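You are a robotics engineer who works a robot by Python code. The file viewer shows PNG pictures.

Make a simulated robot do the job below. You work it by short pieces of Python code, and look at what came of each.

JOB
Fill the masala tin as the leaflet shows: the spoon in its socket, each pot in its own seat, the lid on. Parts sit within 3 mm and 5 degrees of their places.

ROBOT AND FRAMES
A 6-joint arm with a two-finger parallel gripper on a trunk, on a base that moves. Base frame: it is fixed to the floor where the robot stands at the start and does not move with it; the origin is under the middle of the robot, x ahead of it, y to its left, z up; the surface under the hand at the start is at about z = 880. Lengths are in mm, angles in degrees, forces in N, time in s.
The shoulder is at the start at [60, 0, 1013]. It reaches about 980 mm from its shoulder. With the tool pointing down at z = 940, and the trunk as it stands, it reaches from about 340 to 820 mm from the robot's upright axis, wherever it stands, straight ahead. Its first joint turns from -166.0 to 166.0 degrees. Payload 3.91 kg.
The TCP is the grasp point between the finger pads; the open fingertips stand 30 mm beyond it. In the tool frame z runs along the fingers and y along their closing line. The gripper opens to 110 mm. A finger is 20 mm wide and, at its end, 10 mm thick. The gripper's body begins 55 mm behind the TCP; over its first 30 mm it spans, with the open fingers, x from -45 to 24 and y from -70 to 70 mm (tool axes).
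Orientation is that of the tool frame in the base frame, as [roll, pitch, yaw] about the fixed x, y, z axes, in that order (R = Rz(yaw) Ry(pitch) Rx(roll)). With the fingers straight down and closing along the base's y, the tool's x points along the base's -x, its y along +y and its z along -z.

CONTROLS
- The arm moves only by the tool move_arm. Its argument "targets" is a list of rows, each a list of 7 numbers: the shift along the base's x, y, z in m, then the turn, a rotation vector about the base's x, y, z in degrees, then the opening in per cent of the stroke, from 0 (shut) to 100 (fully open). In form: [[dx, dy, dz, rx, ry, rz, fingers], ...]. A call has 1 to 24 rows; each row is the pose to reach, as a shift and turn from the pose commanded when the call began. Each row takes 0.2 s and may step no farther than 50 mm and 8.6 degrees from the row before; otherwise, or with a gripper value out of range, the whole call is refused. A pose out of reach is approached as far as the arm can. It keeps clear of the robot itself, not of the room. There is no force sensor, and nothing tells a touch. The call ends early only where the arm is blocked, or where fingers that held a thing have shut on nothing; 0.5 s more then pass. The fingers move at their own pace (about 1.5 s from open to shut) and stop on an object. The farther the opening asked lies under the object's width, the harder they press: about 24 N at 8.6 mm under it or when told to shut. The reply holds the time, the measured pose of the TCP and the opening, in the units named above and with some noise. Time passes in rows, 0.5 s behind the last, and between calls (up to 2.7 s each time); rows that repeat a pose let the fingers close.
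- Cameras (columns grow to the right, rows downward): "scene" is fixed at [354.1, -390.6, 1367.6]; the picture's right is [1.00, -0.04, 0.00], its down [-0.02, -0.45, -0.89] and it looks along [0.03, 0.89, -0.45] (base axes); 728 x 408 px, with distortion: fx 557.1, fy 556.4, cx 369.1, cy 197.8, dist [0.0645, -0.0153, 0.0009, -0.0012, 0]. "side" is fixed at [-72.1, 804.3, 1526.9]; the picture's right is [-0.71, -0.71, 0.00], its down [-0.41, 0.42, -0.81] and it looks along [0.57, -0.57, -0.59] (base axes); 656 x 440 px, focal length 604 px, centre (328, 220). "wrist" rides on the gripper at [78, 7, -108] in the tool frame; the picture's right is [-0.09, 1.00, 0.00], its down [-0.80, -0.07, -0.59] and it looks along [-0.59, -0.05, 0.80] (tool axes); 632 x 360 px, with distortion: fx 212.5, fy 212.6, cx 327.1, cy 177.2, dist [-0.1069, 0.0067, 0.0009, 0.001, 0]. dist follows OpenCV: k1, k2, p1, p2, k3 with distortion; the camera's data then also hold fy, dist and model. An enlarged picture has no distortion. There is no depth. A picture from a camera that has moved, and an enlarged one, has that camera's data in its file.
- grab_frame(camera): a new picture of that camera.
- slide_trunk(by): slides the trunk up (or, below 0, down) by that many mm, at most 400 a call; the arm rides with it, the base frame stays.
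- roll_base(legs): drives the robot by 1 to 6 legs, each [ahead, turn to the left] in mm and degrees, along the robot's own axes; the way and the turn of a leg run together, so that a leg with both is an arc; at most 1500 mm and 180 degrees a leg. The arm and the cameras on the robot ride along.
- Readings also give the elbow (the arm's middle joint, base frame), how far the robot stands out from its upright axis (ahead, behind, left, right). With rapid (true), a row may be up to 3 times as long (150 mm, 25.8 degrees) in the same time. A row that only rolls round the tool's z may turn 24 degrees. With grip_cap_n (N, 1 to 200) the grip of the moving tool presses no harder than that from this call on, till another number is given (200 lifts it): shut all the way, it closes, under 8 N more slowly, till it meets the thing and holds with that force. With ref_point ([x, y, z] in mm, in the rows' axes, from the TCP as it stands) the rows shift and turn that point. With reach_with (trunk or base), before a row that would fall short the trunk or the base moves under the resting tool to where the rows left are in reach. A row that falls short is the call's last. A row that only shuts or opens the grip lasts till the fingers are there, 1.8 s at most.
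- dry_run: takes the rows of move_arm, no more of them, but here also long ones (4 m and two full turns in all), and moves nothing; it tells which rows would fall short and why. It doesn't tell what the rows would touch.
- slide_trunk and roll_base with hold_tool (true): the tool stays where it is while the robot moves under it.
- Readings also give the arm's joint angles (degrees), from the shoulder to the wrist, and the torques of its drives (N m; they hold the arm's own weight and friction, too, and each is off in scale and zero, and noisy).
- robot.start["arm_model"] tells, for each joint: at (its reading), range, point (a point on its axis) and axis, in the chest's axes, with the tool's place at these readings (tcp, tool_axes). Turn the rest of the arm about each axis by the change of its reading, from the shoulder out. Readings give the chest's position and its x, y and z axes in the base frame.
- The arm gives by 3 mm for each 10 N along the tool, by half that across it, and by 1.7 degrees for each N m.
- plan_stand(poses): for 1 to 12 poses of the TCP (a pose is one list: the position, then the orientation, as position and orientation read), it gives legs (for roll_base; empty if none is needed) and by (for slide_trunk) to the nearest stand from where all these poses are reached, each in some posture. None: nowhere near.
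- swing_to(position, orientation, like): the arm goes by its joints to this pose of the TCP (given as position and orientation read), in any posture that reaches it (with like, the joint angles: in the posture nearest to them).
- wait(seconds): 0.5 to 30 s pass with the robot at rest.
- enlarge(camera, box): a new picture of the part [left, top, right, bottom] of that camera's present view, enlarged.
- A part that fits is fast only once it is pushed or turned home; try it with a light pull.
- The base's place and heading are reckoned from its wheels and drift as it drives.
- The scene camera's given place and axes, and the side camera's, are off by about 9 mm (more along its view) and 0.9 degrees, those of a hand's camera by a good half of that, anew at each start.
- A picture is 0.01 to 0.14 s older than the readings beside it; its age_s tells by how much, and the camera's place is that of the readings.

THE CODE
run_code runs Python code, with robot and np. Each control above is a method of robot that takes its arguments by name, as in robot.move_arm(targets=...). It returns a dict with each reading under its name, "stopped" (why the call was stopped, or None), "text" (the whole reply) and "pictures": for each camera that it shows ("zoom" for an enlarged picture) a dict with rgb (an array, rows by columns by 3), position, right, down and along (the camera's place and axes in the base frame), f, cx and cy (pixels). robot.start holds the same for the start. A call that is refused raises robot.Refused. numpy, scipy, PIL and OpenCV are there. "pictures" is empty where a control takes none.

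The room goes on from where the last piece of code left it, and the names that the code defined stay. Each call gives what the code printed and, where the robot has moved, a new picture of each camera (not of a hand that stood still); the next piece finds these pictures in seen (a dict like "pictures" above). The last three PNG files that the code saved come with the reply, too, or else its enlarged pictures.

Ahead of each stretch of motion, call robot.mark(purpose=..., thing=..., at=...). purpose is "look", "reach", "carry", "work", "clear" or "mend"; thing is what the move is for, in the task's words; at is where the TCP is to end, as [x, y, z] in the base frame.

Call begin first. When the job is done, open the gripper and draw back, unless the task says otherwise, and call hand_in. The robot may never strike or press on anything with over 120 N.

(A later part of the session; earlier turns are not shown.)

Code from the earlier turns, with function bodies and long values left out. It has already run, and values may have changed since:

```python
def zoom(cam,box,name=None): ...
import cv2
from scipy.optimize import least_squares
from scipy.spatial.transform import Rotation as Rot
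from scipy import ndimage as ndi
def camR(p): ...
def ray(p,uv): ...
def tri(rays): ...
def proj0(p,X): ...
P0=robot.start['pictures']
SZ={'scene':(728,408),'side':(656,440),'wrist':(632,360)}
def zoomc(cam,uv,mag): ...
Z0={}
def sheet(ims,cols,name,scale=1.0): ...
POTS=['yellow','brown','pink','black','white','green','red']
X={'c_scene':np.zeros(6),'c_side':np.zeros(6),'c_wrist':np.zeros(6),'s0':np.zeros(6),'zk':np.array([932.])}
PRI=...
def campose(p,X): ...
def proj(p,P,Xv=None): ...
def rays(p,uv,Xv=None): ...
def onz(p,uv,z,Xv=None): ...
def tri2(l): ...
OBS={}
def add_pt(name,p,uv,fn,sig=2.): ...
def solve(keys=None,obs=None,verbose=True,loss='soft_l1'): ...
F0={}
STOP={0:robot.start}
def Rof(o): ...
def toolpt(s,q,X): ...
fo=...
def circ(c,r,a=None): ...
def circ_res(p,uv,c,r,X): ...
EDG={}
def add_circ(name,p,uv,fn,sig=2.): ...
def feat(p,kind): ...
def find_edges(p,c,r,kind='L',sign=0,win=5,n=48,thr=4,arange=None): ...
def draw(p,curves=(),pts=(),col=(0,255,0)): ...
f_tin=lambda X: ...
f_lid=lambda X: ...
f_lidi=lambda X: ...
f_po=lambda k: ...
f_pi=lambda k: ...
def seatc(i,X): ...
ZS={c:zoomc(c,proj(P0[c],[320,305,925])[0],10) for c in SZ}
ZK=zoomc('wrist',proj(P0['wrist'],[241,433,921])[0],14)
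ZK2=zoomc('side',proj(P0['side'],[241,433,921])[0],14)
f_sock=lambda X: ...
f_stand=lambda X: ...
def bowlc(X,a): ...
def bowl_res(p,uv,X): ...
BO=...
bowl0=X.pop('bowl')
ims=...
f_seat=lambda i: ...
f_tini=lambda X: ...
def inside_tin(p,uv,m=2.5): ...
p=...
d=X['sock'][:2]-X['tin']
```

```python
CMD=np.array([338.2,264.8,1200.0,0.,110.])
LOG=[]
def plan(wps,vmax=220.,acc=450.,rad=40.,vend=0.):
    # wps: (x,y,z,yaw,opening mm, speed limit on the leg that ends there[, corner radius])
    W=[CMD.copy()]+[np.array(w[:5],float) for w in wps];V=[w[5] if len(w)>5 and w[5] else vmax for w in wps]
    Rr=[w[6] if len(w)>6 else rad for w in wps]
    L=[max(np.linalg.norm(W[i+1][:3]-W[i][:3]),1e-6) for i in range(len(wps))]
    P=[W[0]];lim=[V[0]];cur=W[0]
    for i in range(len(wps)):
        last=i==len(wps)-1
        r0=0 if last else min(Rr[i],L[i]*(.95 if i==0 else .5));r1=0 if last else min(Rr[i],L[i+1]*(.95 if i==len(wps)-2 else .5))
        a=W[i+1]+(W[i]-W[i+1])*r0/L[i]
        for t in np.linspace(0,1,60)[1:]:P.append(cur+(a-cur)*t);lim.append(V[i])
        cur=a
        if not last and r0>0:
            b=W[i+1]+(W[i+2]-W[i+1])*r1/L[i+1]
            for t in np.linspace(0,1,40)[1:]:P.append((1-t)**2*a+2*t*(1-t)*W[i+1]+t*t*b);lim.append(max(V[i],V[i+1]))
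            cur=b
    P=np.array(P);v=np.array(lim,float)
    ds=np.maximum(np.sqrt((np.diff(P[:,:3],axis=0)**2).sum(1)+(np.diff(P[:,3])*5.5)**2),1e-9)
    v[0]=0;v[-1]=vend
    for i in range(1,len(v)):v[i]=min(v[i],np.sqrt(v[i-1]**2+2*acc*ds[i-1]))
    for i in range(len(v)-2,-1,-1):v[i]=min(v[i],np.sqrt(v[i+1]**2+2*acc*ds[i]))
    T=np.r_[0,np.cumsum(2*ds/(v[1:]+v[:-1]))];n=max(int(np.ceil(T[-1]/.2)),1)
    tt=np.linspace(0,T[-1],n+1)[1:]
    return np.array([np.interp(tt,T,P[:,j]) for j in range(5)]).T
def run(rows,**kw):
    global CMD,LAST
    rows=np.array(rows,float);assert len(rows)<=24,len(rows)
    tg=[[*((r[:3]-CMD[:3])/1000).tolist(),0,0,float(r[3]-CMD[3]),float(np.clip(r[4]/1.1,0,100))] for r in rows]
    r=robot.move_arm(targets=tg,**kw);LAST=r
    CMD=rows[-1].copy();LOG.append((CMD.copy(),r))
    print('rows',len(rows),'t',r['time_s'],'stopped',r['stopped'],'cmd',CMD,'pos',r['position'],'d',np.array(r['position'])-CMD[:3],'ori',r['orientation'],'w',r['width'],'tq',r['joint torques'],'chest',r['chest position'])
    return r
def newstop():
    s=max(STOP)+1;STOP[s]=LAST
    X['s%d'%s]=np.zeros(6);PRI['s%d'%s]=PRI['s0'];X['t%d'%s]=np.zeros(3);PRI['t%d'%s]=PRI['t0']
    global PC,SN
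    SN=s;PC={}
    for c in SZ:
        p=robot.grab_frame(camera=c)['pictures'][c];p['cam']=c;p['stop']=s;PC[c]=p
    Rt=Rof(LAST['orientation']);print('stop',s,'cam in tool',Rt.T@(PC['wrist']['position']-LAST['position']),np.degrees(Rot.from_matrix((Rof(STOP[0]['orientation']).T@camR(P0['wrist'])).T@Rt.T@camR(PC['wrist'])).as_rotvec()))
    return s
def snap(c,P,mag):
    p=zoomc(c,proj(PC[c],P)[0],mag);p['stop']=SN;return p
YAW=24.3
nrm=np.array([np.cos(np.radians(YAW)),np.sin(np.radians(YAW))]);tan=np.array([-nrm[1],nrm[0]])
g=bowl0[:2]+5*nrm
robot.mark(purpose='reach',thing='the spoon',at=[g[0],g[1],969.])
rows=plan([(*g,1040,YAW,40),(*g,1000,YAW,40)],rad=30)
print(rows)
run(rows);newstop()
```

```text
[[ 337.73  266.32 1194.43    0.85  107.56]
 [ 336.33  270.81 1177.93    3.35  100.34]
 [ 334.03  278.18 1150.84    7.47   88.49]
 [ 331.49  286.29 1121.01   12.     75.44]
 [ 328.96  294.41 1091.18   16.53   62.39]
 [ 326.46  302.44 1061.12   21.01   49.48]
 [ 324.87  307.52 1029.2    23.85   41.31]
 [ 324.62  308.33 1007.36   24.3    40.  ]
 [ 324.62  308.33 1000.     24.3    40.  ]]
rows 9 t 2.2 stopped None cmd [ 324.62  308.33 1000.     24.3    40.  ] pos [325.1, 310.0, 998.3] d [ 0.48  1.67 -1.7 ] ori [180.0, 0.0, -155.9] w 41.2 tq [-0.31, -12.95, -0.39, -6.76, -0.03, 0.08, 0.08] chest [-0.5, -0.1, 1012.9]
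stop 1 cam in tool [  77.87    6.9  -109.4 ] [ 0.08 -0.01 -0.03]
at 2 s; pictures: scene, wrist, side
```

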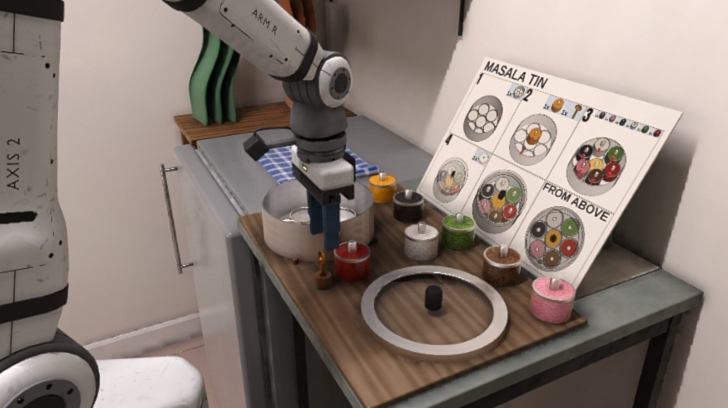

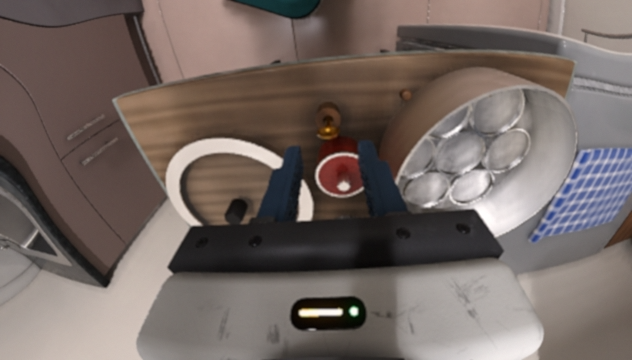

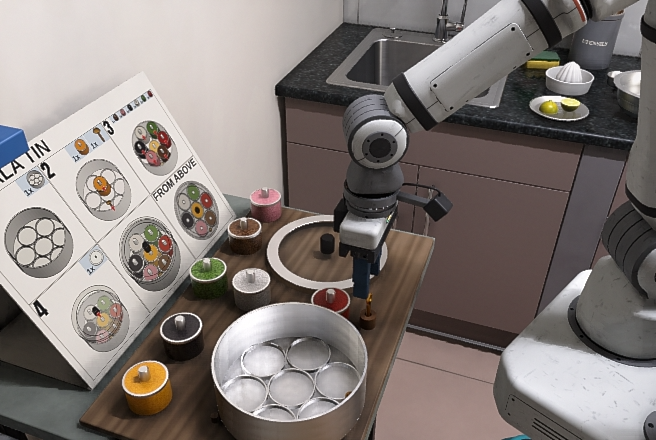

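```python
print(PC['wrist']['position'],seen['wrist']['position'],seen['wrist']['age_s'])
for i in range(3):
    p=robot.grab_frame(camera='wrist')['pictures']['wrist'];print(p['position'],p['right'].tolist(),p['along'].tolist(),p['age_s'])
r=robot.dry_run(targets=[[0,0,0,0,0,0,36]]);print({k:v for k,v in r.items() if k!='pictures'})
print(LAST['text'])
AM=robot.start['arm_model']
def fk(r):
    T=np.eye(4)
    for j in range(7):
        ax=np.array(AM['axis'][j]);
        if np.linalg.norm(ax)<.5: continue
        R=Rot.from_rotvec(ax/np.linalg.norm(ax)*np.radians(r['joint angles'][j]-AM['at'][j])).as_matrix();q=np.array(AM['point'][j])
        A=np.eye(4);A[:3,:3]=R;A[:3,3]=q-R@q;T=T@A
    return T[:3,:3]@AM['tcp']+T[:3,3]+r['chest position']
print(fk(robot.start),fk(LAST))
Z1={}
Z1['spoon']=snap('wrist',[324,308,935],3)
Z1['tin']=snap('wrist',[*X['tin'],940],1.7)
Z1['lid']=snap('wrist',[*X['lid'],900],2.5)
Z1['fscene']=snap('scene',[324,308,960],6)
Z1['fside']=snap('side',[324,308,960],6)
for k,p in Z1.items():print(k,p['position'])
def fingers(s,w,X=None):
    X=globals()['X'] if X is None else X
    out=[]
    for sg in(-1,1):
        for a,b in [((-10,0,30),(10,0,30)),((-10,0,30),(-10,0,0)),((10,0,30),(10,0,0))]:
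            out.append(np.array([toolpt(s,np.array(a)+(np.array(b)-a)*t+[0,sg*w/2,0],X) for t in np.linspace(0,1,11)]))
    return out
def world():
    o=[circ(*f_tin(X)),circ(*f_sock(X)),circ(*f_stand(X))]+[circ(*f_seat(i)(X)) for i in range(-1,6)]
    if 'lid' not in MOVED:o+=[circ(*f_lid(X)),circ(*f_lidi(X))]
    for k in POTS:
        if k not in MOVED:o+=[circ(*f_po(k)(X)),circ(np.r_[X[k],X['zk']],4.5)[::3]]
    return o
MOVED=set()
sheet([draw(p,world()+fingers(1,41.2)) for p in Z1.values()],2,'a.png')
```

```text
[ 251.2  284.5 1107.7] [ 251.2  284.5 1107.7] 0.051
[ 251.2  284.5 1107.7] [-0.3263, 0.9452, -0.0002] [0.5622, 0.1939, -0.804] 0.051
[ 251.2  284.5 1107.7] [-0.3263, 0.9452, -0.0002] [0.5622, 0.1939, -0.804] 0.051
[ 251.2  284.5 1107.7] [-0.3263, 0.9452, -0.0002] [0.5622, 0.1939, -0.804] 0.051
{'stopped': None, 'text': 'every row is in reach', 'every row is in reach': ''}
time_s: 2.2
position: [325.1, 310.0, 998.3]
orientation: [180.0, 0.0, -155.9]
width: 41.2
joint angles: [-49.3, 8.2, 0.0, 120.2, 0.0, 51.6, 25.2]
joint torques: [-0.31, -12.95, -0.39, -6.76, -0.03, 0.08, 0.08]
elbow: [119.4, 71.7, 1403.1]
joints allow a turn about the tool's z of: [140.0, -190.0]
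trunk travel left (down, up): [-438.0, 172.0]
robot x, y, heading: [-0.6, -0.9, 0.1]
stands out: [384.0, 260.0, 370.0, 263.0]
chest position: [-0.5, -0.1, 1012.9]
chest axes: [[1.0, 0.0, 0.0], [0.0, 1.0, -0.0001], [0.0, 0.0001, 1.0]]
[ 337.37  264.45 1200.14] [325.48 309.06 998.37]
spoon [ 251.2  284.5 1107.7]
tin [ 251.2  284.5 1107.7]
lid [ 251.2  284.5 1107.7]
fscene [ 354.1 -390.6 1367.6]
fside [ -72.1  804.3 1526.9]
at 2 s; pictures: scene, wrist, side, a.png
```

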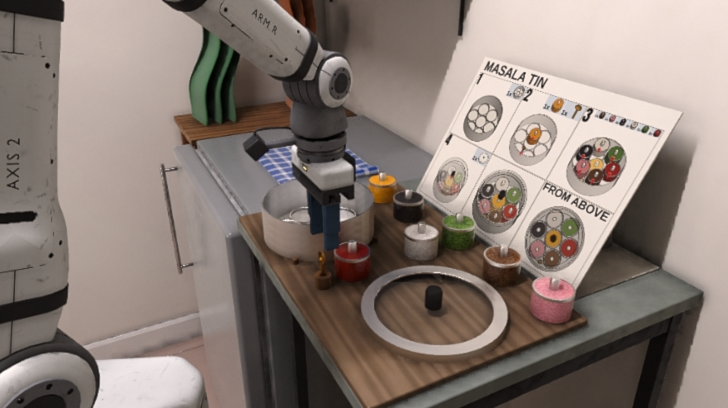

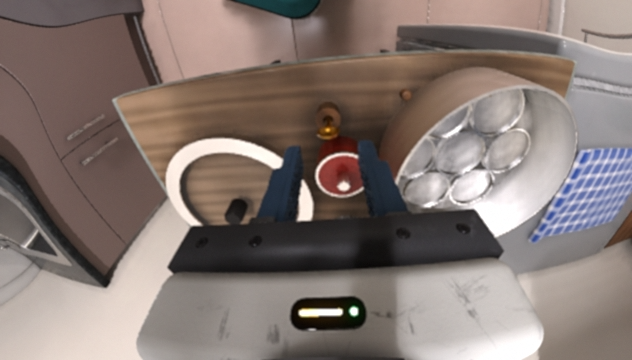

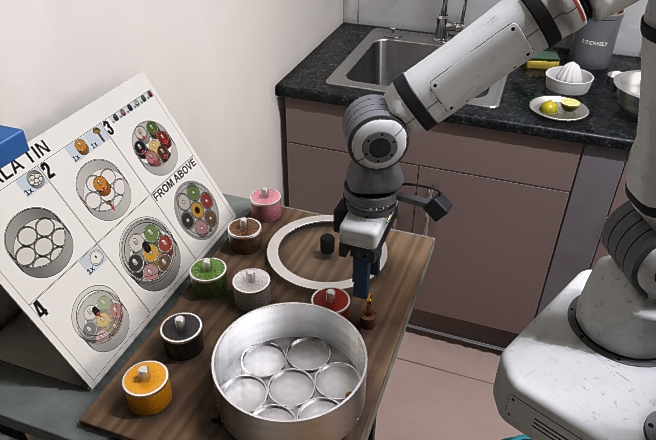

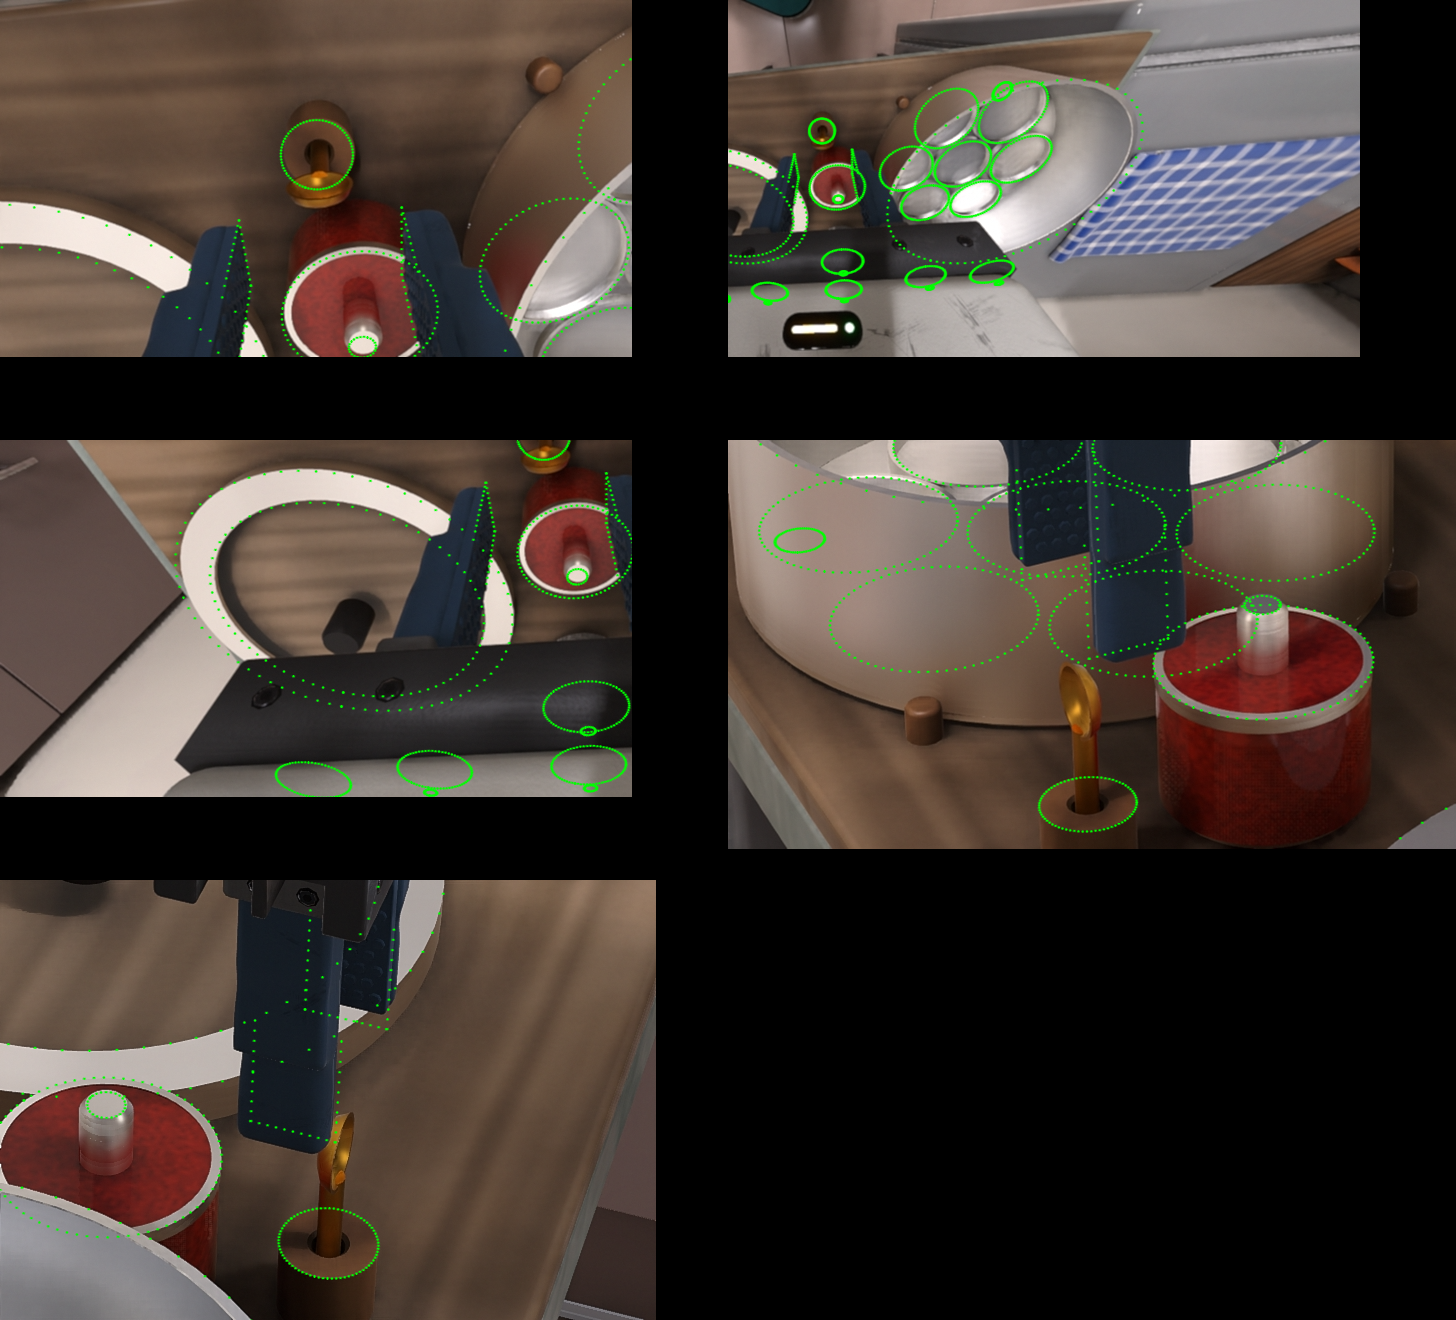

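```python
RCT=Rot.from_matrix([Rof(STOP[0]['orientation']).T@camR(P0['wrist']),Rof(STOP[1]['orientation']).T@camR(PC['wrist'])]).mean().as_matrix()
CT=np.array([78.4,6.8,-109.4])
WP={0:P0['wrist'],1:PC['wrist']};NOM={}
def setnom(s):
    R=Rot.from_matrix([camR(WP[s])@RCT.T,Rof(STOP[s]['orientation'])]).mean([3,1]).as_matrix()
    a=WP[s]['position']-R@CT;b=np.array(STOP[s]['position'])
    NOM[s]=((a+b)/2,R);print('nom',s,a,b,fk(STOP[s]))
    X.pop('t%d'%s,None);X['s%d'%s]=np.zeros(6);PRI['s%d'%s]=(np.zeros(6),np.array([.45,.45,.45,.08,.08,.08]))
for s in(0,1):setnom(s)
def toolpose(s,X):
    e=X['s%d'%s];return NOM[s][0]+e[:3],cv2.Rodrigues(np.radians(e[3:]))[0]@NOM[s][1]
def toolpt(s,q,X):
    o,R=toolpose(s,X);return o+np.array(q,float)@R.T
def campose(p,X):
    e=X['c_'+p['cam']]
    if p['cam']=='wrist':
        o,R=toolpose(p['stop'],X);o=o+R@CT;R=R@RCT
    else:
        if '_R' not in p: p['_R']=camR(p)
        o,R=p['position'],p['_R']
    return o+R@e[:3], R@cv2.Rodrigues(np.radians(e[3:]))[0]
def newstop():
    global PC,SN
    s=max(STOP)+1;STOP[s]=LAST;SN=s;PC={}
    for c in SZ:
        p=robot.grab_frame(camera=c)['pictures'][c];p['cam']=c;p['stop']=s;PC[c]=p
    WP[s]=PC['wrist'];setnom(s);return s
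Z1['fw']=snap('wrist',toolpt(1,(0,0,30),X),5)
Z1['tin2']=snap('wrist',[*X['tin'],925],2.8)
Z1['fscene2']=snap('scene',[324,308,975],10)
Z1['fside2']=snap('side',[324,308,975],10)
sheet([Z1[k]['rgb'] for k in['fw','tin2','fscene2','fside2']],2,'a.png')
```

```text
nom 0 [ 337.57  265.21 1200.1 ] [ 338.3  265.5 1199.9] [ 337.37  264.45 1200.14]
nom 1 [325.49 310.28 998.26] [325.1 310.  998.3] [325.48 309.06 998.37]
at 2 s; pictures: a.png
```

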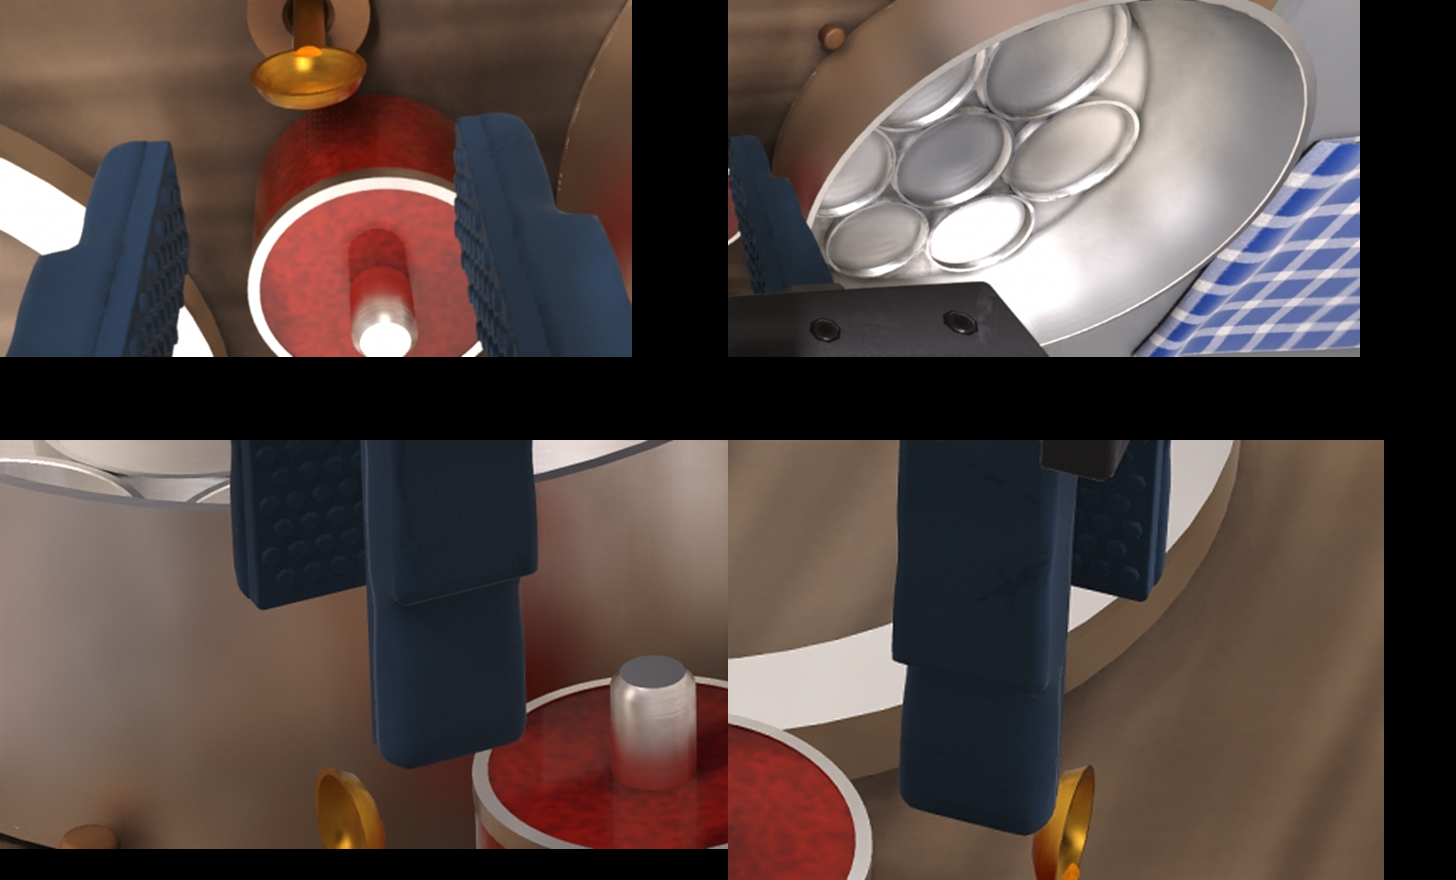

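```python
X['fg']=np.array([9.8,0.3,29.8]);PRI['fg']=(np.array([9.8,.3,29.8]),np.array([.4,.5,.3]))
def add_fing(s,p,uv,sx,sy,sig=2.5):
    if 'w%d'%s not in X: X['w%d'%s]=np.array([STOP[s]['width']*1.]);PRI['w%d'%s]=(X['w%d'%s].copy(),np.array([.1 if s==0 else .7]))
    add_pt(('fing',s,p['cam'],sx,sy),p,uv,lambda X:toolpt(s,(sx*X['fg'][0],sy*(X['w%d'%s][0]/2+X['fg'][1]),X['fg'][2]),X),sig)
for n,(k,uv,q) in enumerate(fo[:7]):
    OBS.pop(('fing',0,n));add_fing(0,F0[k],uv,int(np.sign(q[0])),int(np.sign(q[1])))
for k,uv,sx,sy in [('fw',(168,141),1,-1),('fw',(189,248),-1,-1),('fw',(457,117),1,1),('fscene2',(262,170),1,1),('fside2',(418,162),1,-1)]:add_fing(1,Z1[k],uv,sx,sy)
add_pt(('knob','red',1),Z1['fw'],(385,340),lambda X:np.r_[X['red'],X['zk']],2.5)
add_circ(('stand','wrist',1),Z1['fw'],[(247,18),(371,14)],f_stand)
solve(verbose=False)
def unocc(p,uv):
    # drop edge points near the (blue/black) hand
    if len(uv)==0:return uv
    if '_occ' not in p:
        im=ndi.gaussian_filter(p['rgb'].astype(float),(1,1,0))
        m=(im[...,2]>im[...,0]*1.25+4)
        if p['cam']=='wrist':
            H,W=m.shape;yy,xx=np.mgrid[:H,:W];x=(xx-p['cx'])/p['f'];y=(yy-p['cy'])/p['f']
            m|=(y>0.17-0.06*x)&(x>-.8)&(x<1.1)
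        p['_occ']=ndi.binary_dilation(m,iterations=5)
    i=np.round(uv).astype(int);return uv[~p['_occ'][i[:,1],i[:,0]]]
def auto(name,p,fn,kind,sign,win,n=36,thr=6,sig=2.,inside=False):
    uv=unocc(p,find_edges(p,*fn(X),kind,sign,win,n=n,thr=thr))
    if inside: uv=inside_tin(p,uv)
    add_circ(name,p,uv,fn,sig);return uv
for it in range(3):
    w=[5,3,2.5][it]
    auto(('po','red','wrist',1),Z1['fw'],f_po('red'),'min',-1,w)
    auto(('pi','red','wrist',1),Z1['fw'],f_pi('red'),'min',1,w)
    auto(('lid','wrist',1),Z1['lid'],f_lid,'min',-1,w,48);auto(('lidi','wrist',1),Z1['lid'],f_lidi,'min',1,w,48)
    auto(('tin','wrist',1),Z1['tin2'],f_tin,'min',-1,w,60,4)
    auto(('stand','wrist',1),Z1['spoon'],f_stand,'L',-1,w,24,3)
    solve(verbose=it==2)
print({k:(len(v[1]),round(float(np.std(OBS[k](X)*2)),2)) for k,v in EDG.items() if k[-1]==1})
for k,o in OBS.items():
    if k[0]=='fing':print(k,o(X)*2.5)
sheet([draw(Z1[k],world()+fingers(1,X['w1'][0])) for k in['fw','tin2','fscene2','fside2','lid','spoon']],2,'a.png')
```

```text
cost 74.36600048762344 n 1890
c_scene [-2.21 -6.19 -4.    0.85  0.87  0.47] +- [1.8  0.63 2.35 0.03 0.14 0.07]
c_side [ 3.31 -0.84 -2.37  0.37  0.71  0.09] +- [1.86 0.69 2.47 0.04 0.13 0.09]
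c_wrist [-2.66 -2.99 -1.56 -0.1   0.15 -0.01] +- [0.35 0.37 0.6  0.09 0.11 0.12]
s0 [ 0.05 -0.1  -0.21 -0.07  0.02 -0.  ] +- [0.35 0.35 0.44 0.07 0.07 0.06]
zk [948.25] +- [0.63]
yellow [431.71 602.44] +- [1.01 1.07]
brown [590.64 314.1 ] +- [0.94 0.79]
pink [637.   227.79] +- [1.07 0.91]
black [473.31 520.87] +- [0.9  0.89]
white [479.23 392.16] +- [0.71 0.64]
green [546.26 421.87] +- [0.9 0.8]
red [365.68 339.39] +- [0.45 0.41]
tin [311.32 468.21] +- [0.65 0.68]
tinzr [959.17  95.5 ] +- [0.59 0.31]
lid [474.54 234.5 ] +- [0.63 0.57]
lidzr [904.33  99.93  81.9 ] +- [0.7  0.31 0.26]
potzr [932.    27.9   25.39] +- [0.64 0.09 0.08]
seat [900.99  28.77  61.09 -65.38] +- [0.71 0.1  0.2  0.16]
sock [238.38 435.03 917.49   6.89] +- [0.65 0.65 0.73 0.12]
stand [321.05 307.68 911.35  12.06] +- [0.42 0.4  0.71 0.1 ]
tinri [92.73] +- [0.31]
s1 [-0.02  0.11  0.17  0.08  0.    0.03] +- [0.35 0.35 0.44 0.07 0.07 0.07]
fg [ 9.71  0.93 29.79] +- [0.15 0.24 0.27]
w0 [110.01] +- [0.1]
w1 [41.18] +- [0.46]
{('stand', 'wrist', 1): (20, 0.38), ('po', 'red', 'wrist', 1): (15, 0.15), ('pi', 'red', 'wrist', 1): (17, 0.36), ('lid', 'wrist', 1): (25, 0.2), ('lidi', 'wrist', 1): (22, 0.29), ('tin', 'wrist', 1): (20, 0.66)}
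('fing', 0, 7) [ 0.33 -0.3 ]
('fing', 0, 'wrist', 1, -1) [ 0.72 -0.5 ]
('fing', 0, 'wrist', -1, -1) [-0.27 -1.08]
('fing', 0, 'wrist', 1, 1) [-1.03 -0.27]
('fing', 0, 'wrist', -1, 1) [-0.94  1.85]
('fing', 0, 'side', -1, -1) [ 0.34 -0.33]
('fing', 0, 'side', 1, -1) [-0.02 -0.03]
('fing', 0, 'side', 1, 1) [-0.52 -0.36]
('fing', 1, 'wrist', 1, -1) [ 1.02 -0.67]
('fing', 1, 'wrist', -1, -1) [-0.4  -0.76]
('fing', 1, 'wrist', 1, 1) [-0.22  0.62]
('fing', 1, 'scene', 1, 1) [-2.62  0.02]
('fing', 1, 'side', 1, -1) [-1.12 -0.78]
at 2 s; pictures: a.png
```

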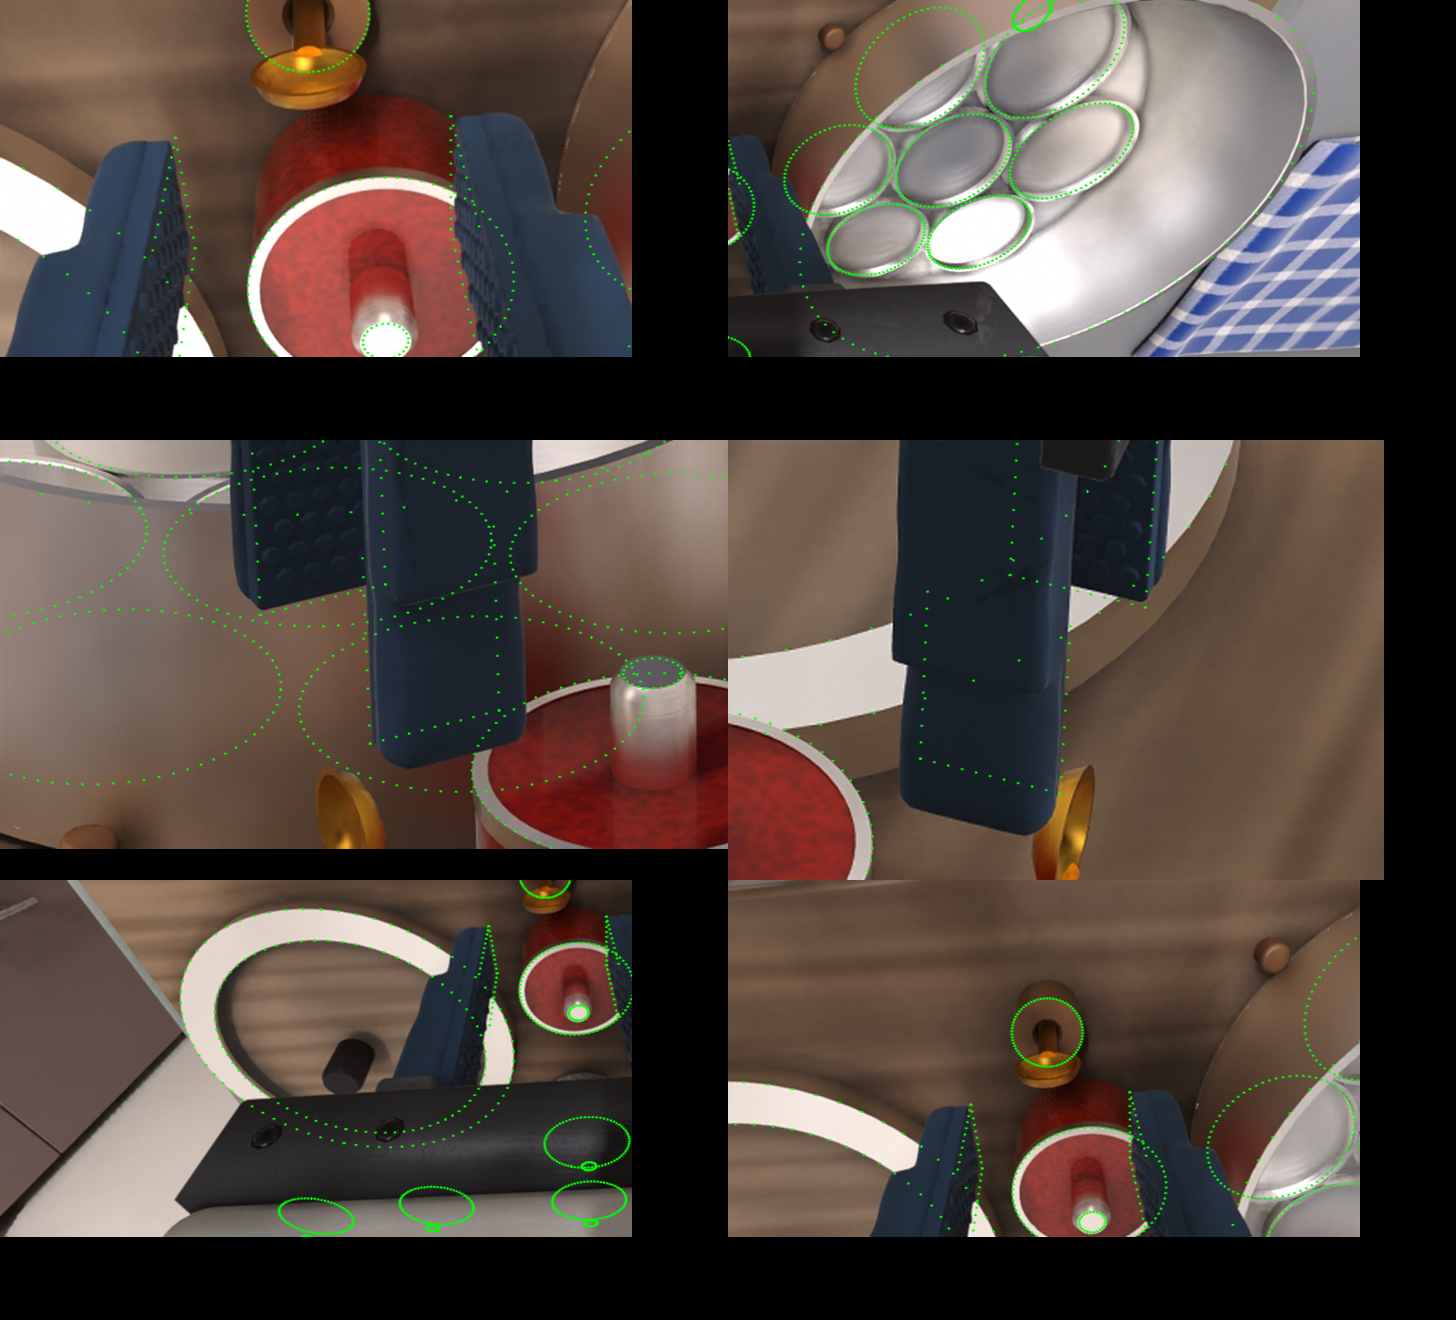

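```python
X['bowl']=bowl0.copy()+[-.7,.4,-3.2,0,0,0]
for c in SZ: OBS['bowl',c]=lambda X,c=c:bowl_res(ZS[c],np.array(BO[c],float),X)/2
OBS['bowl','w1']=lambda X:bowl_res(Z1['fw'],np.array([(251,77),(367,67),(311,97)],float),X)/2
solve(['bowl'],[k for k in OBS if k[0]=='bowl'])
for k in [k for k in OBS if k[0]=='bowl']: print(OBS.pop(k)(X))
bowl0=X.pop('bowl')
OFF=toolpose(1,X)[0]-CMD[:3];print('OFF',OFF)
g=np.r_[bowl0[:2]+4*nrm,bowl0[2]+30-6]
print(g)
c=g-np.array([.6,1.5,-1.0])
robot.mark(purpose='reach',thing='the spoon',at=g.tolist())
rows=plan([(*c,24.4,32,70)])
rows=np.vstack([rows,[*c,24.4,0]])
run(rows,grip_cap_n=12);newstop()
Z={c:snap(c,[321,307,940],m) for c,m in [('scene',8),('side',8),('wrist',5)]}
sheet([draw(p,fingers(SN,LAST['width'])+[circ(*f_stand(X))]) for p in Z.values()],2,'a.png')
```

```text
cost 4.717400997586091 n 18
bowl [319.22 306.85 941.57  10.01  23.74   0.43] +- [0.1  0.16 0.21 0.13 0.77 0.9 ]
[0.24 0.36 0.35 1.01 1.67 0.35]
[0.16 0.06 0.21 0.4  0.63]
[0.1  0.73 0.66 1.94]
[0.63 0.51 0.51]
OFF [ 0.66  1.91 -1.55]
[322.87 308.49 965.57]
rows 5 t 4.5 stopped None cmd [322.27 306.99 966.57  24.4    0.  ] pos [323.4, 307.3, 966.6] d [1.13 0.31 0.03] ori [180.0, -0.1, -155.8] w 18.6 tq [-0.15, -13.6, -0.27, -5.94, 0.0, 0.09, 0.04] chest [-0.5, -0.1, 1012.9]
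nom 2 [321.71 306.61 966.27] [323.4 307.3 966.6] [322.24 306.77 966.69]
at 5 s; pictures: scene, wrist, side, a.png
```

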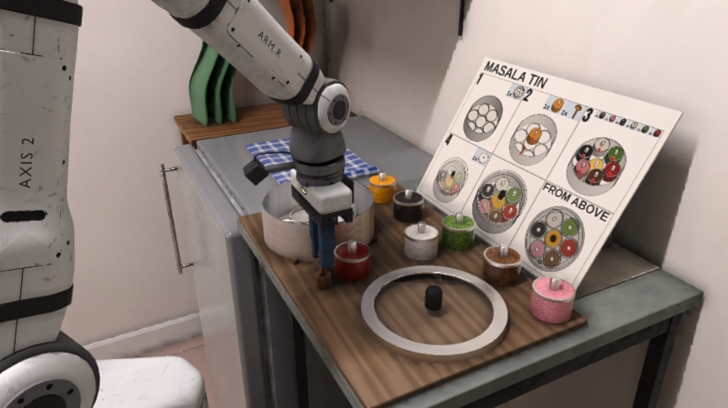

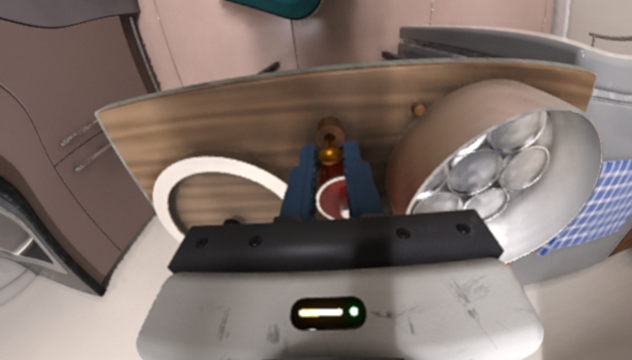

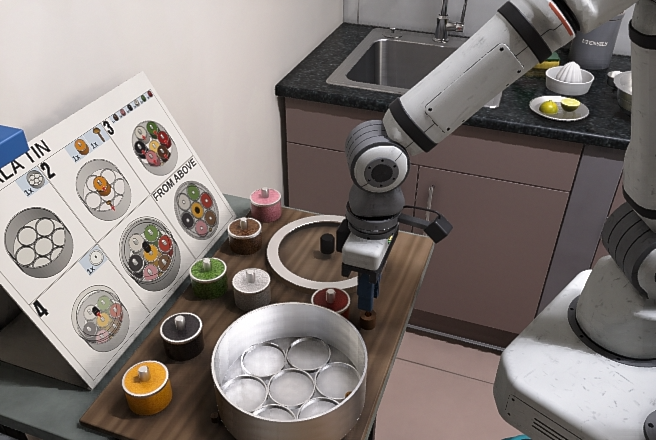

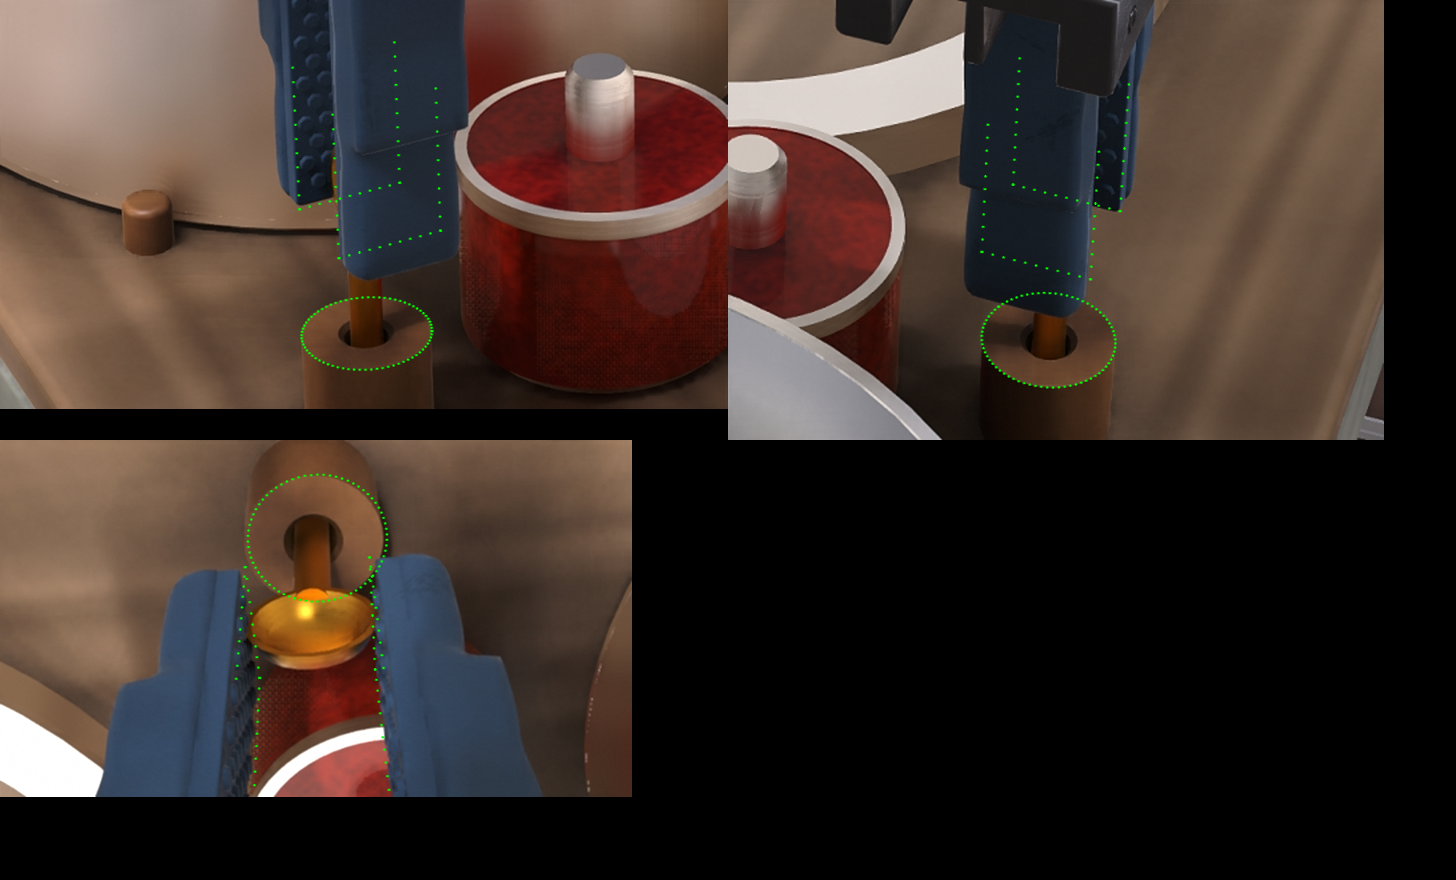

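```python
def calib_stop(Zs,pots=(),verbose=False,lid=True,tin=True,stand=True,seats=()):
    s=SN
    for it,w in enumerate([5,3,2.5]):
        for nm,p in Zs.items():
            if p['cam']!='wrist':continue
            for k in pots:
                auto(('po',k,nm,s),p,f_po(k),'min',-1,w,24,8)
                if k!='white':auto(('pi',k,nm,s),p,f_pi(k),'min',1,w,24,8)
            if lid:auto(('lid',nm,s),p,f_lid,'min',-1,w,36,8);auto(('lidi',nm,s),p,f_lidi,'min',1,w,36,8)
            if tin:auto(('tin',nm,s),p,f_tin,'min',-1,w,48,5)
            if stand:auto(('stand',nm,s),p,f_stand,'L',-1,w,20,3)
            if it>0:
                for i in seats:auto(('seat',i,nm,s),p,f_seat(i),'L',0,2,24,5,3.,True)
        solve(['s%d'%s],[k for k in OBS if k[-1]==s and k[0]!='fing' or k[0]=='fing' and k[1]==s],verbose=False)
    o,R=toolpose(s,X);print('tool',o,'minus cmd',o-CMD[:3],'rpy',Rot.from_matrix(R).as_euler('xyz',degrees=True))
Z['tin']=snap('wrist',[*X['tin'],935],2.6);Z['lid']=snap('wrist',[*X['lid'],900],3)
add_fing(2,Z['scene'],(298,205),1,1);add_fing(2,Z['side'],(1119-728,211),1,-1);add_fing(2,Z['wrist'],(239,131),1,-1);add_fing(2,Z['wrist'],(377,118),1,1)
calib_stop(Z,['red'])
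solve(verbose=False);print(X['sock'],X['tin'],X['stand'],toolpose(2,X)[0])
Z2=Z
rel=np.r_[X['stand'][:2]-toolpose(2,X)[0][:2]];print('stem rel',rel,rel@nrm,rel@tan)
tg=X['sock'][:2]-rel
robot.mark(purpose='carry',thing='the spoon',at=[tg[0],tg[1],969.])
rows=plan([(*CMD[:2],992,24.4,0,70,0),(*CMD[:2],1062,24.4,0,200,35),(*tg,1062,24.4,0,200,25),(*tg,1018,24.4,0,120,0),(*tg,1007,24.4,0,40)])
print(rows)
run(rows);newstop()
Z={c:snap(c,[*X['sock'][:2],z],m) for c,m,z in [('scene',8,970),('side',10,940),('wrist',7,945)]}
Z['tin']=snap('wrist',[*X['tin']-25*nrm,935],1.9)
sheet([p['rgb'] for p in Z.values()],2,'a.png')
```

```text
tool [322.24 307.58 966.26] minus cmd [-0.03  0.59 -0.31] rpy [ 179.97   -0.1  -155.7 ]
[238.55 434.68 917.69   6.89] [311.44 467.82] [321.13 307.42 911.53  12.05] [322.34 307.37 966.37]
stem rel [-1.21  0.05] -1.0800725898733021 0.5414285267740735
[[ 322.27  306.99  974.18   24.4     0.  ]
 [ 322.27  306.99  987.23   24.4     0.  ]
 [ 322.27  306.99 1003.45   24.4     0.  ]
 [ 322.04  307.34 1034.19   24.4     0.  ]
 [ 309.89  326.14 1060.69   24.4     0.  ]
 [ 289.69  357.38 1062.     24.4     0.  ]
 [ 269.44  388.71 1062.     24.4     0.  ]
 [ 249.21  420.01 1061.39   24.4     0.  ]
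 [ 239.76  434.63 1040.07   24.4     0.  ]
 [ 239.75  434.63 1020.91   24.4     0.  ]
 [ 239.75  434.63 1012.68   24.4     0.  ]
 [ 239.75  434.63 1007.     24.4     0.  ]]
rows 12 t 7.3 stopped None cmd [ 239.75  434.63 1007.     24.4     0.  ] pos [240.9, 433.2, 1006.0] d [ 1.15 -1.43 -1.  ] ori [180.0, -0.1, -155.8] w 18.6 tq [-0.15, -16.27, -0.38, -7.06, -0.01, 0.08, 0.04] chest [-0.4, 0.1, 1012.9]
nom 3 [ 239.33  434.65 1005.5 ] [ 240.9  433.2 1006. ] [ 239.18  434.29 1006.96]
at 7 s; pictures: scene, wrist, side, a.png
```

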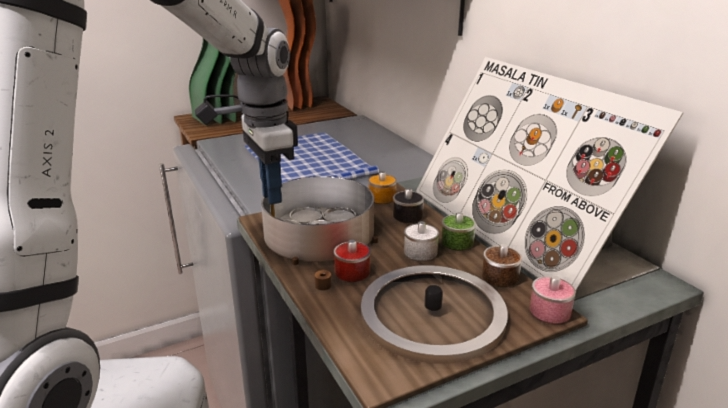

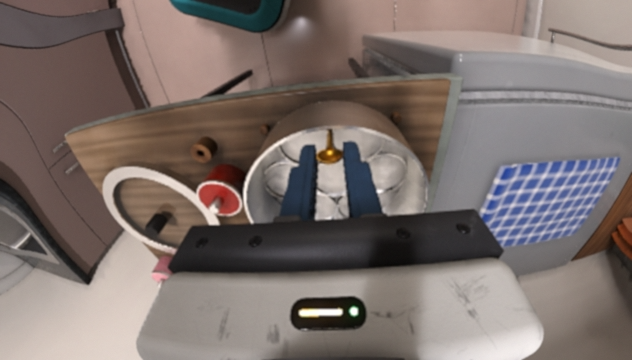

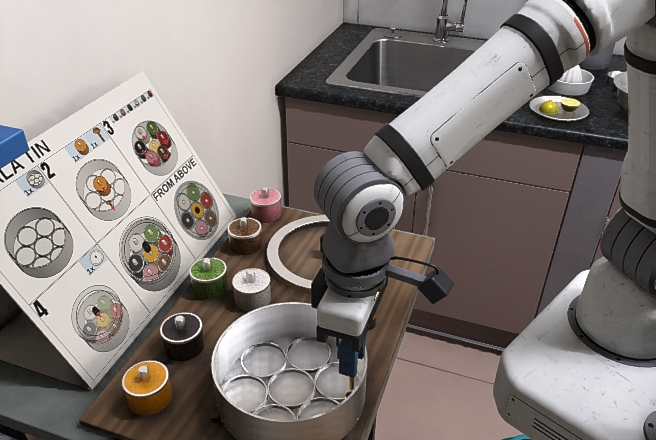

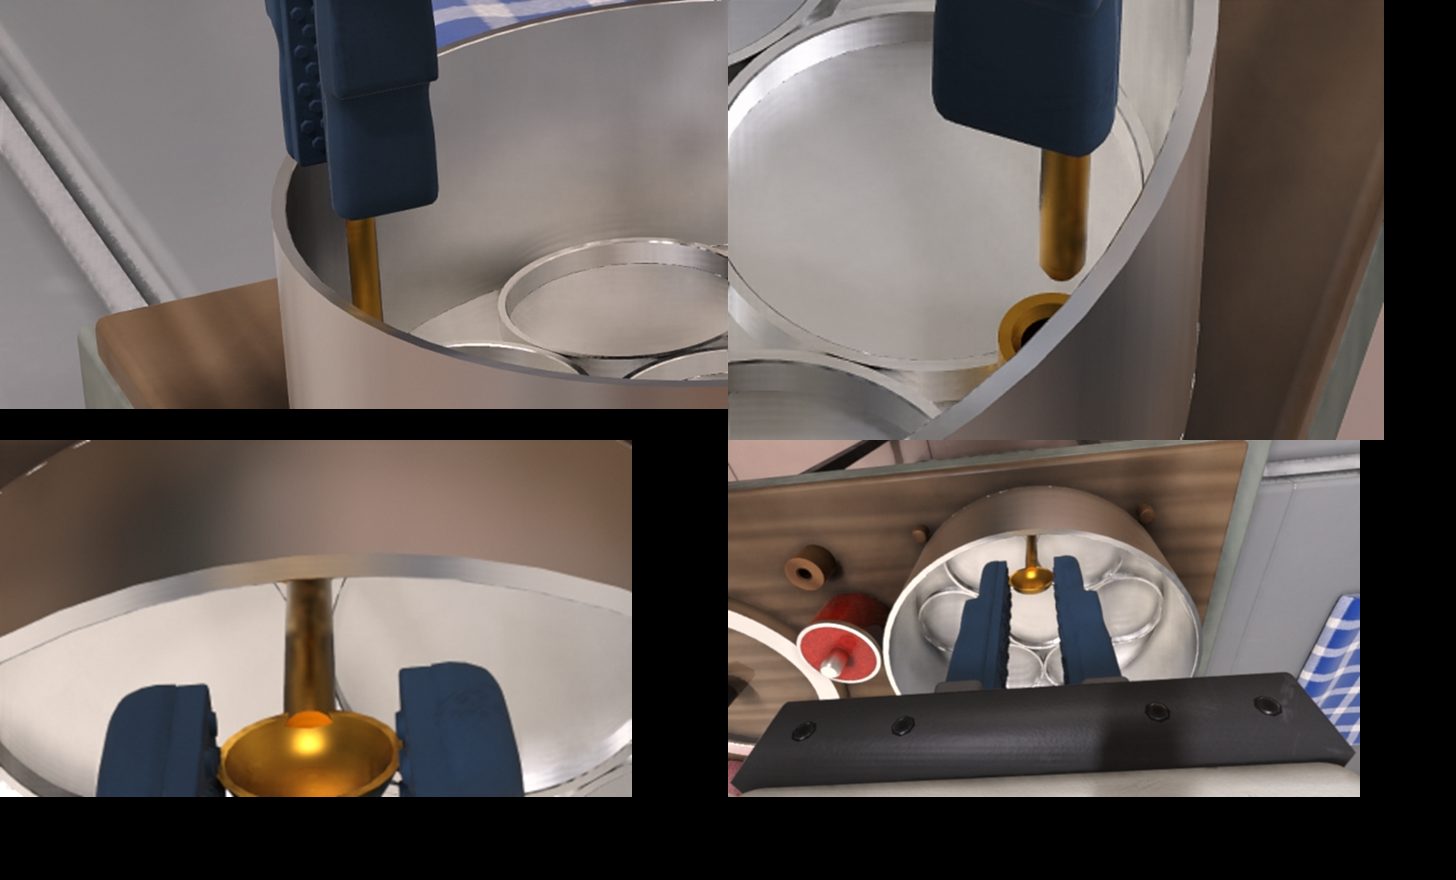

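```python
Z['lid']=snap('wrist',[420,280,900],2.8)
add_fing(3,Z['scene'],(301,166),1,1);add_fing(3,Z['wrist'],(207,245),1,-1);add_fing(3,Z['wrist'],(400,228),1,1)
calib_stop({k:Z[k] for k in('tin','lid')},['red'],seats=range(-1,6))
solve(verbose=False);print(X['sock'],X['tin'],X['stand'],toolpose(3,X)[0],toolpose(3,X)[0]-CMD[:3])
def stem_mid(p,row,c0,hw):
    f=feat(p,'gold')[row-2:row+3].mean(0)/ (feat(p,'L')[row-2:row+3].mean(0)+10)
    g=np.gradient(f);l=np.argmax(g[c0-hw-6:c0-hw+6])+c0-hw-6;r=np.argmin(g[c0+hw-6:c0+hw+6])+c0+hw-6
    return l,r
so=[('scene',(362,224)),('scene',(367.5,305)),('side',(337,165)),('side',(334.7,250)),('wrist',(309.3,150)),('wrist',(310,260))]
for (c,uv),hw in zip(so,[15,15,24,24,22,26]):print(c,uv,stem_mid(Z[c],uv[1],int(uv[0]),hw))
def f(v):
    out=[]
    for c,uv in so:
        a,b=proj(Z[c],[[v[0],v[1],934],[v[2],v[3],974]]);t=(b-a)/np.linalg.norm(b-a);d=np.array(uv)-a;out.append(d[0]*t[1]-d[1]*t[0])
    return out
r=least_squares(f,[238,434,238,434]);print('stem bottom, top',r.x,r.fun)
o,v=rays(Z['side'],(334,268.5));v=v[0];t=((r.x[:2]-o[:2])@v[:2])/(v[:2]@v[:2]);print('tip',o+t*v)
stem=r.x
# floor height from the seat ring's inner foot
p=Z['side'];print([ (z,np.linalg.norm(onz(p,[(905-728,41)],z)[0,:2]-seatc(5,X)[:2])) for z in (894,895,896)],X['seat'])
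```

```text
tool [ 239.46  435.15 1006.16] minus cmd [-0.3   0.52 -0.84] rpy [-179.89   -0.12 -155.8 ]
[238.94 434.07 917.83   6.87] [311.66 467.08] [321.29 307.18 911.69  12.02] [ 239.81  434.54 1006.09] [ 0.06 -0.09 -0.91]
scene (362, 224) (np.int64(346), np.int64(374))
scene (367.5, 305) (np.int64(356), np.int64(381))
side (337, 165) (np.int64(314), np.int64(360))
side (334.7, 250) (np.int64(312), np.int64(354))
wrist (309.3, 150) (np.int64(292), np.int64(326))
wrist (310, 260) (np.int64(285), np.int64(333))
stem bottom, top [237.98 434.19 238.78 434.11] [-0.1  -0.51 -0.36 -0.02  0.13  0.09]
tip [237.99 434.19 932.  ]
[(894, np.float64(30.00475024104892)), (895, np.float64(29.141862934252003)), (896, np.float64(28.279239798226026))] [901.33  28.67  60.87 -65.39]
at 7 s; pictures: 107_zoom.png
```

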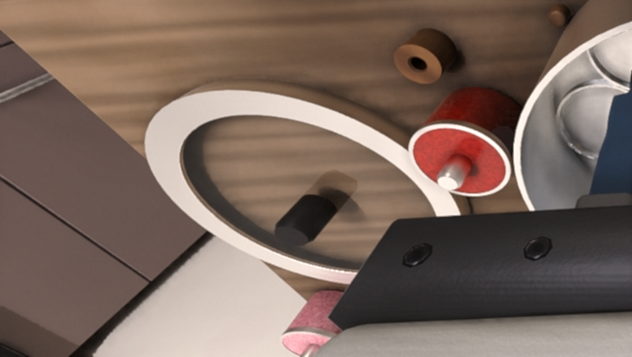

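```python
Z3=Z
c=CMD[:2]+[0.85,-.1]
robot.mark(purpose='carry',thing='the spoon',at=[c[0],c[1],970.])
rows=plan([(*c,996,24.4,0,40,0),(*c,987,24.4,0,22,0),(c[0]-.2,c[1],970.0,24.4,0,30)])
run(rows);newstop()
Z={c:snap(c,[*X['sock'][:2],z],m) for c,m,z in [('scene',8,970),('side',10,940)]}
Z['wrist']=snap('wrist',toolpt(SN,(1,0,35),X),5)
pb=np.array([(251,77),(367,67)])
# where the bowl stood in the hand before, for comparison
o2,R2=toolpose(2,X);bw=(bowlc({'bowl':bowl0},np.linspace(0,6.28,50))-o2)@R2
sheet([Z['scene']['rgb'],Z['side']['rgb'],draw(Z['wrist'],[toolpt(SN,bw,X),circ(*f_tini(X))]),draw(Z3['wrist'],[toolpt(3,bw,X)])],2,'a.png')
```

```text
rows 7 t 8.9 stopped None cmd [240.4  434.53 970.    24.4    0.  ] pos [240.2, 432.5, 970.8] d [-0.2  -2.03  0.8 ] ori [180.0, -0.1, -155.8] w 18.6 tq [-0.66, -16.84, -0.38, -6.49, -0.03, 0.03, 0.1] chest [-0.5, -0.2, 1012.9]
nom 4 [239.14 433.2  969.02] [240.2 432.5 970.8] [239.61 433.09 969.53]
at 9 s; pictures: scene, wrist, side, a.png
```

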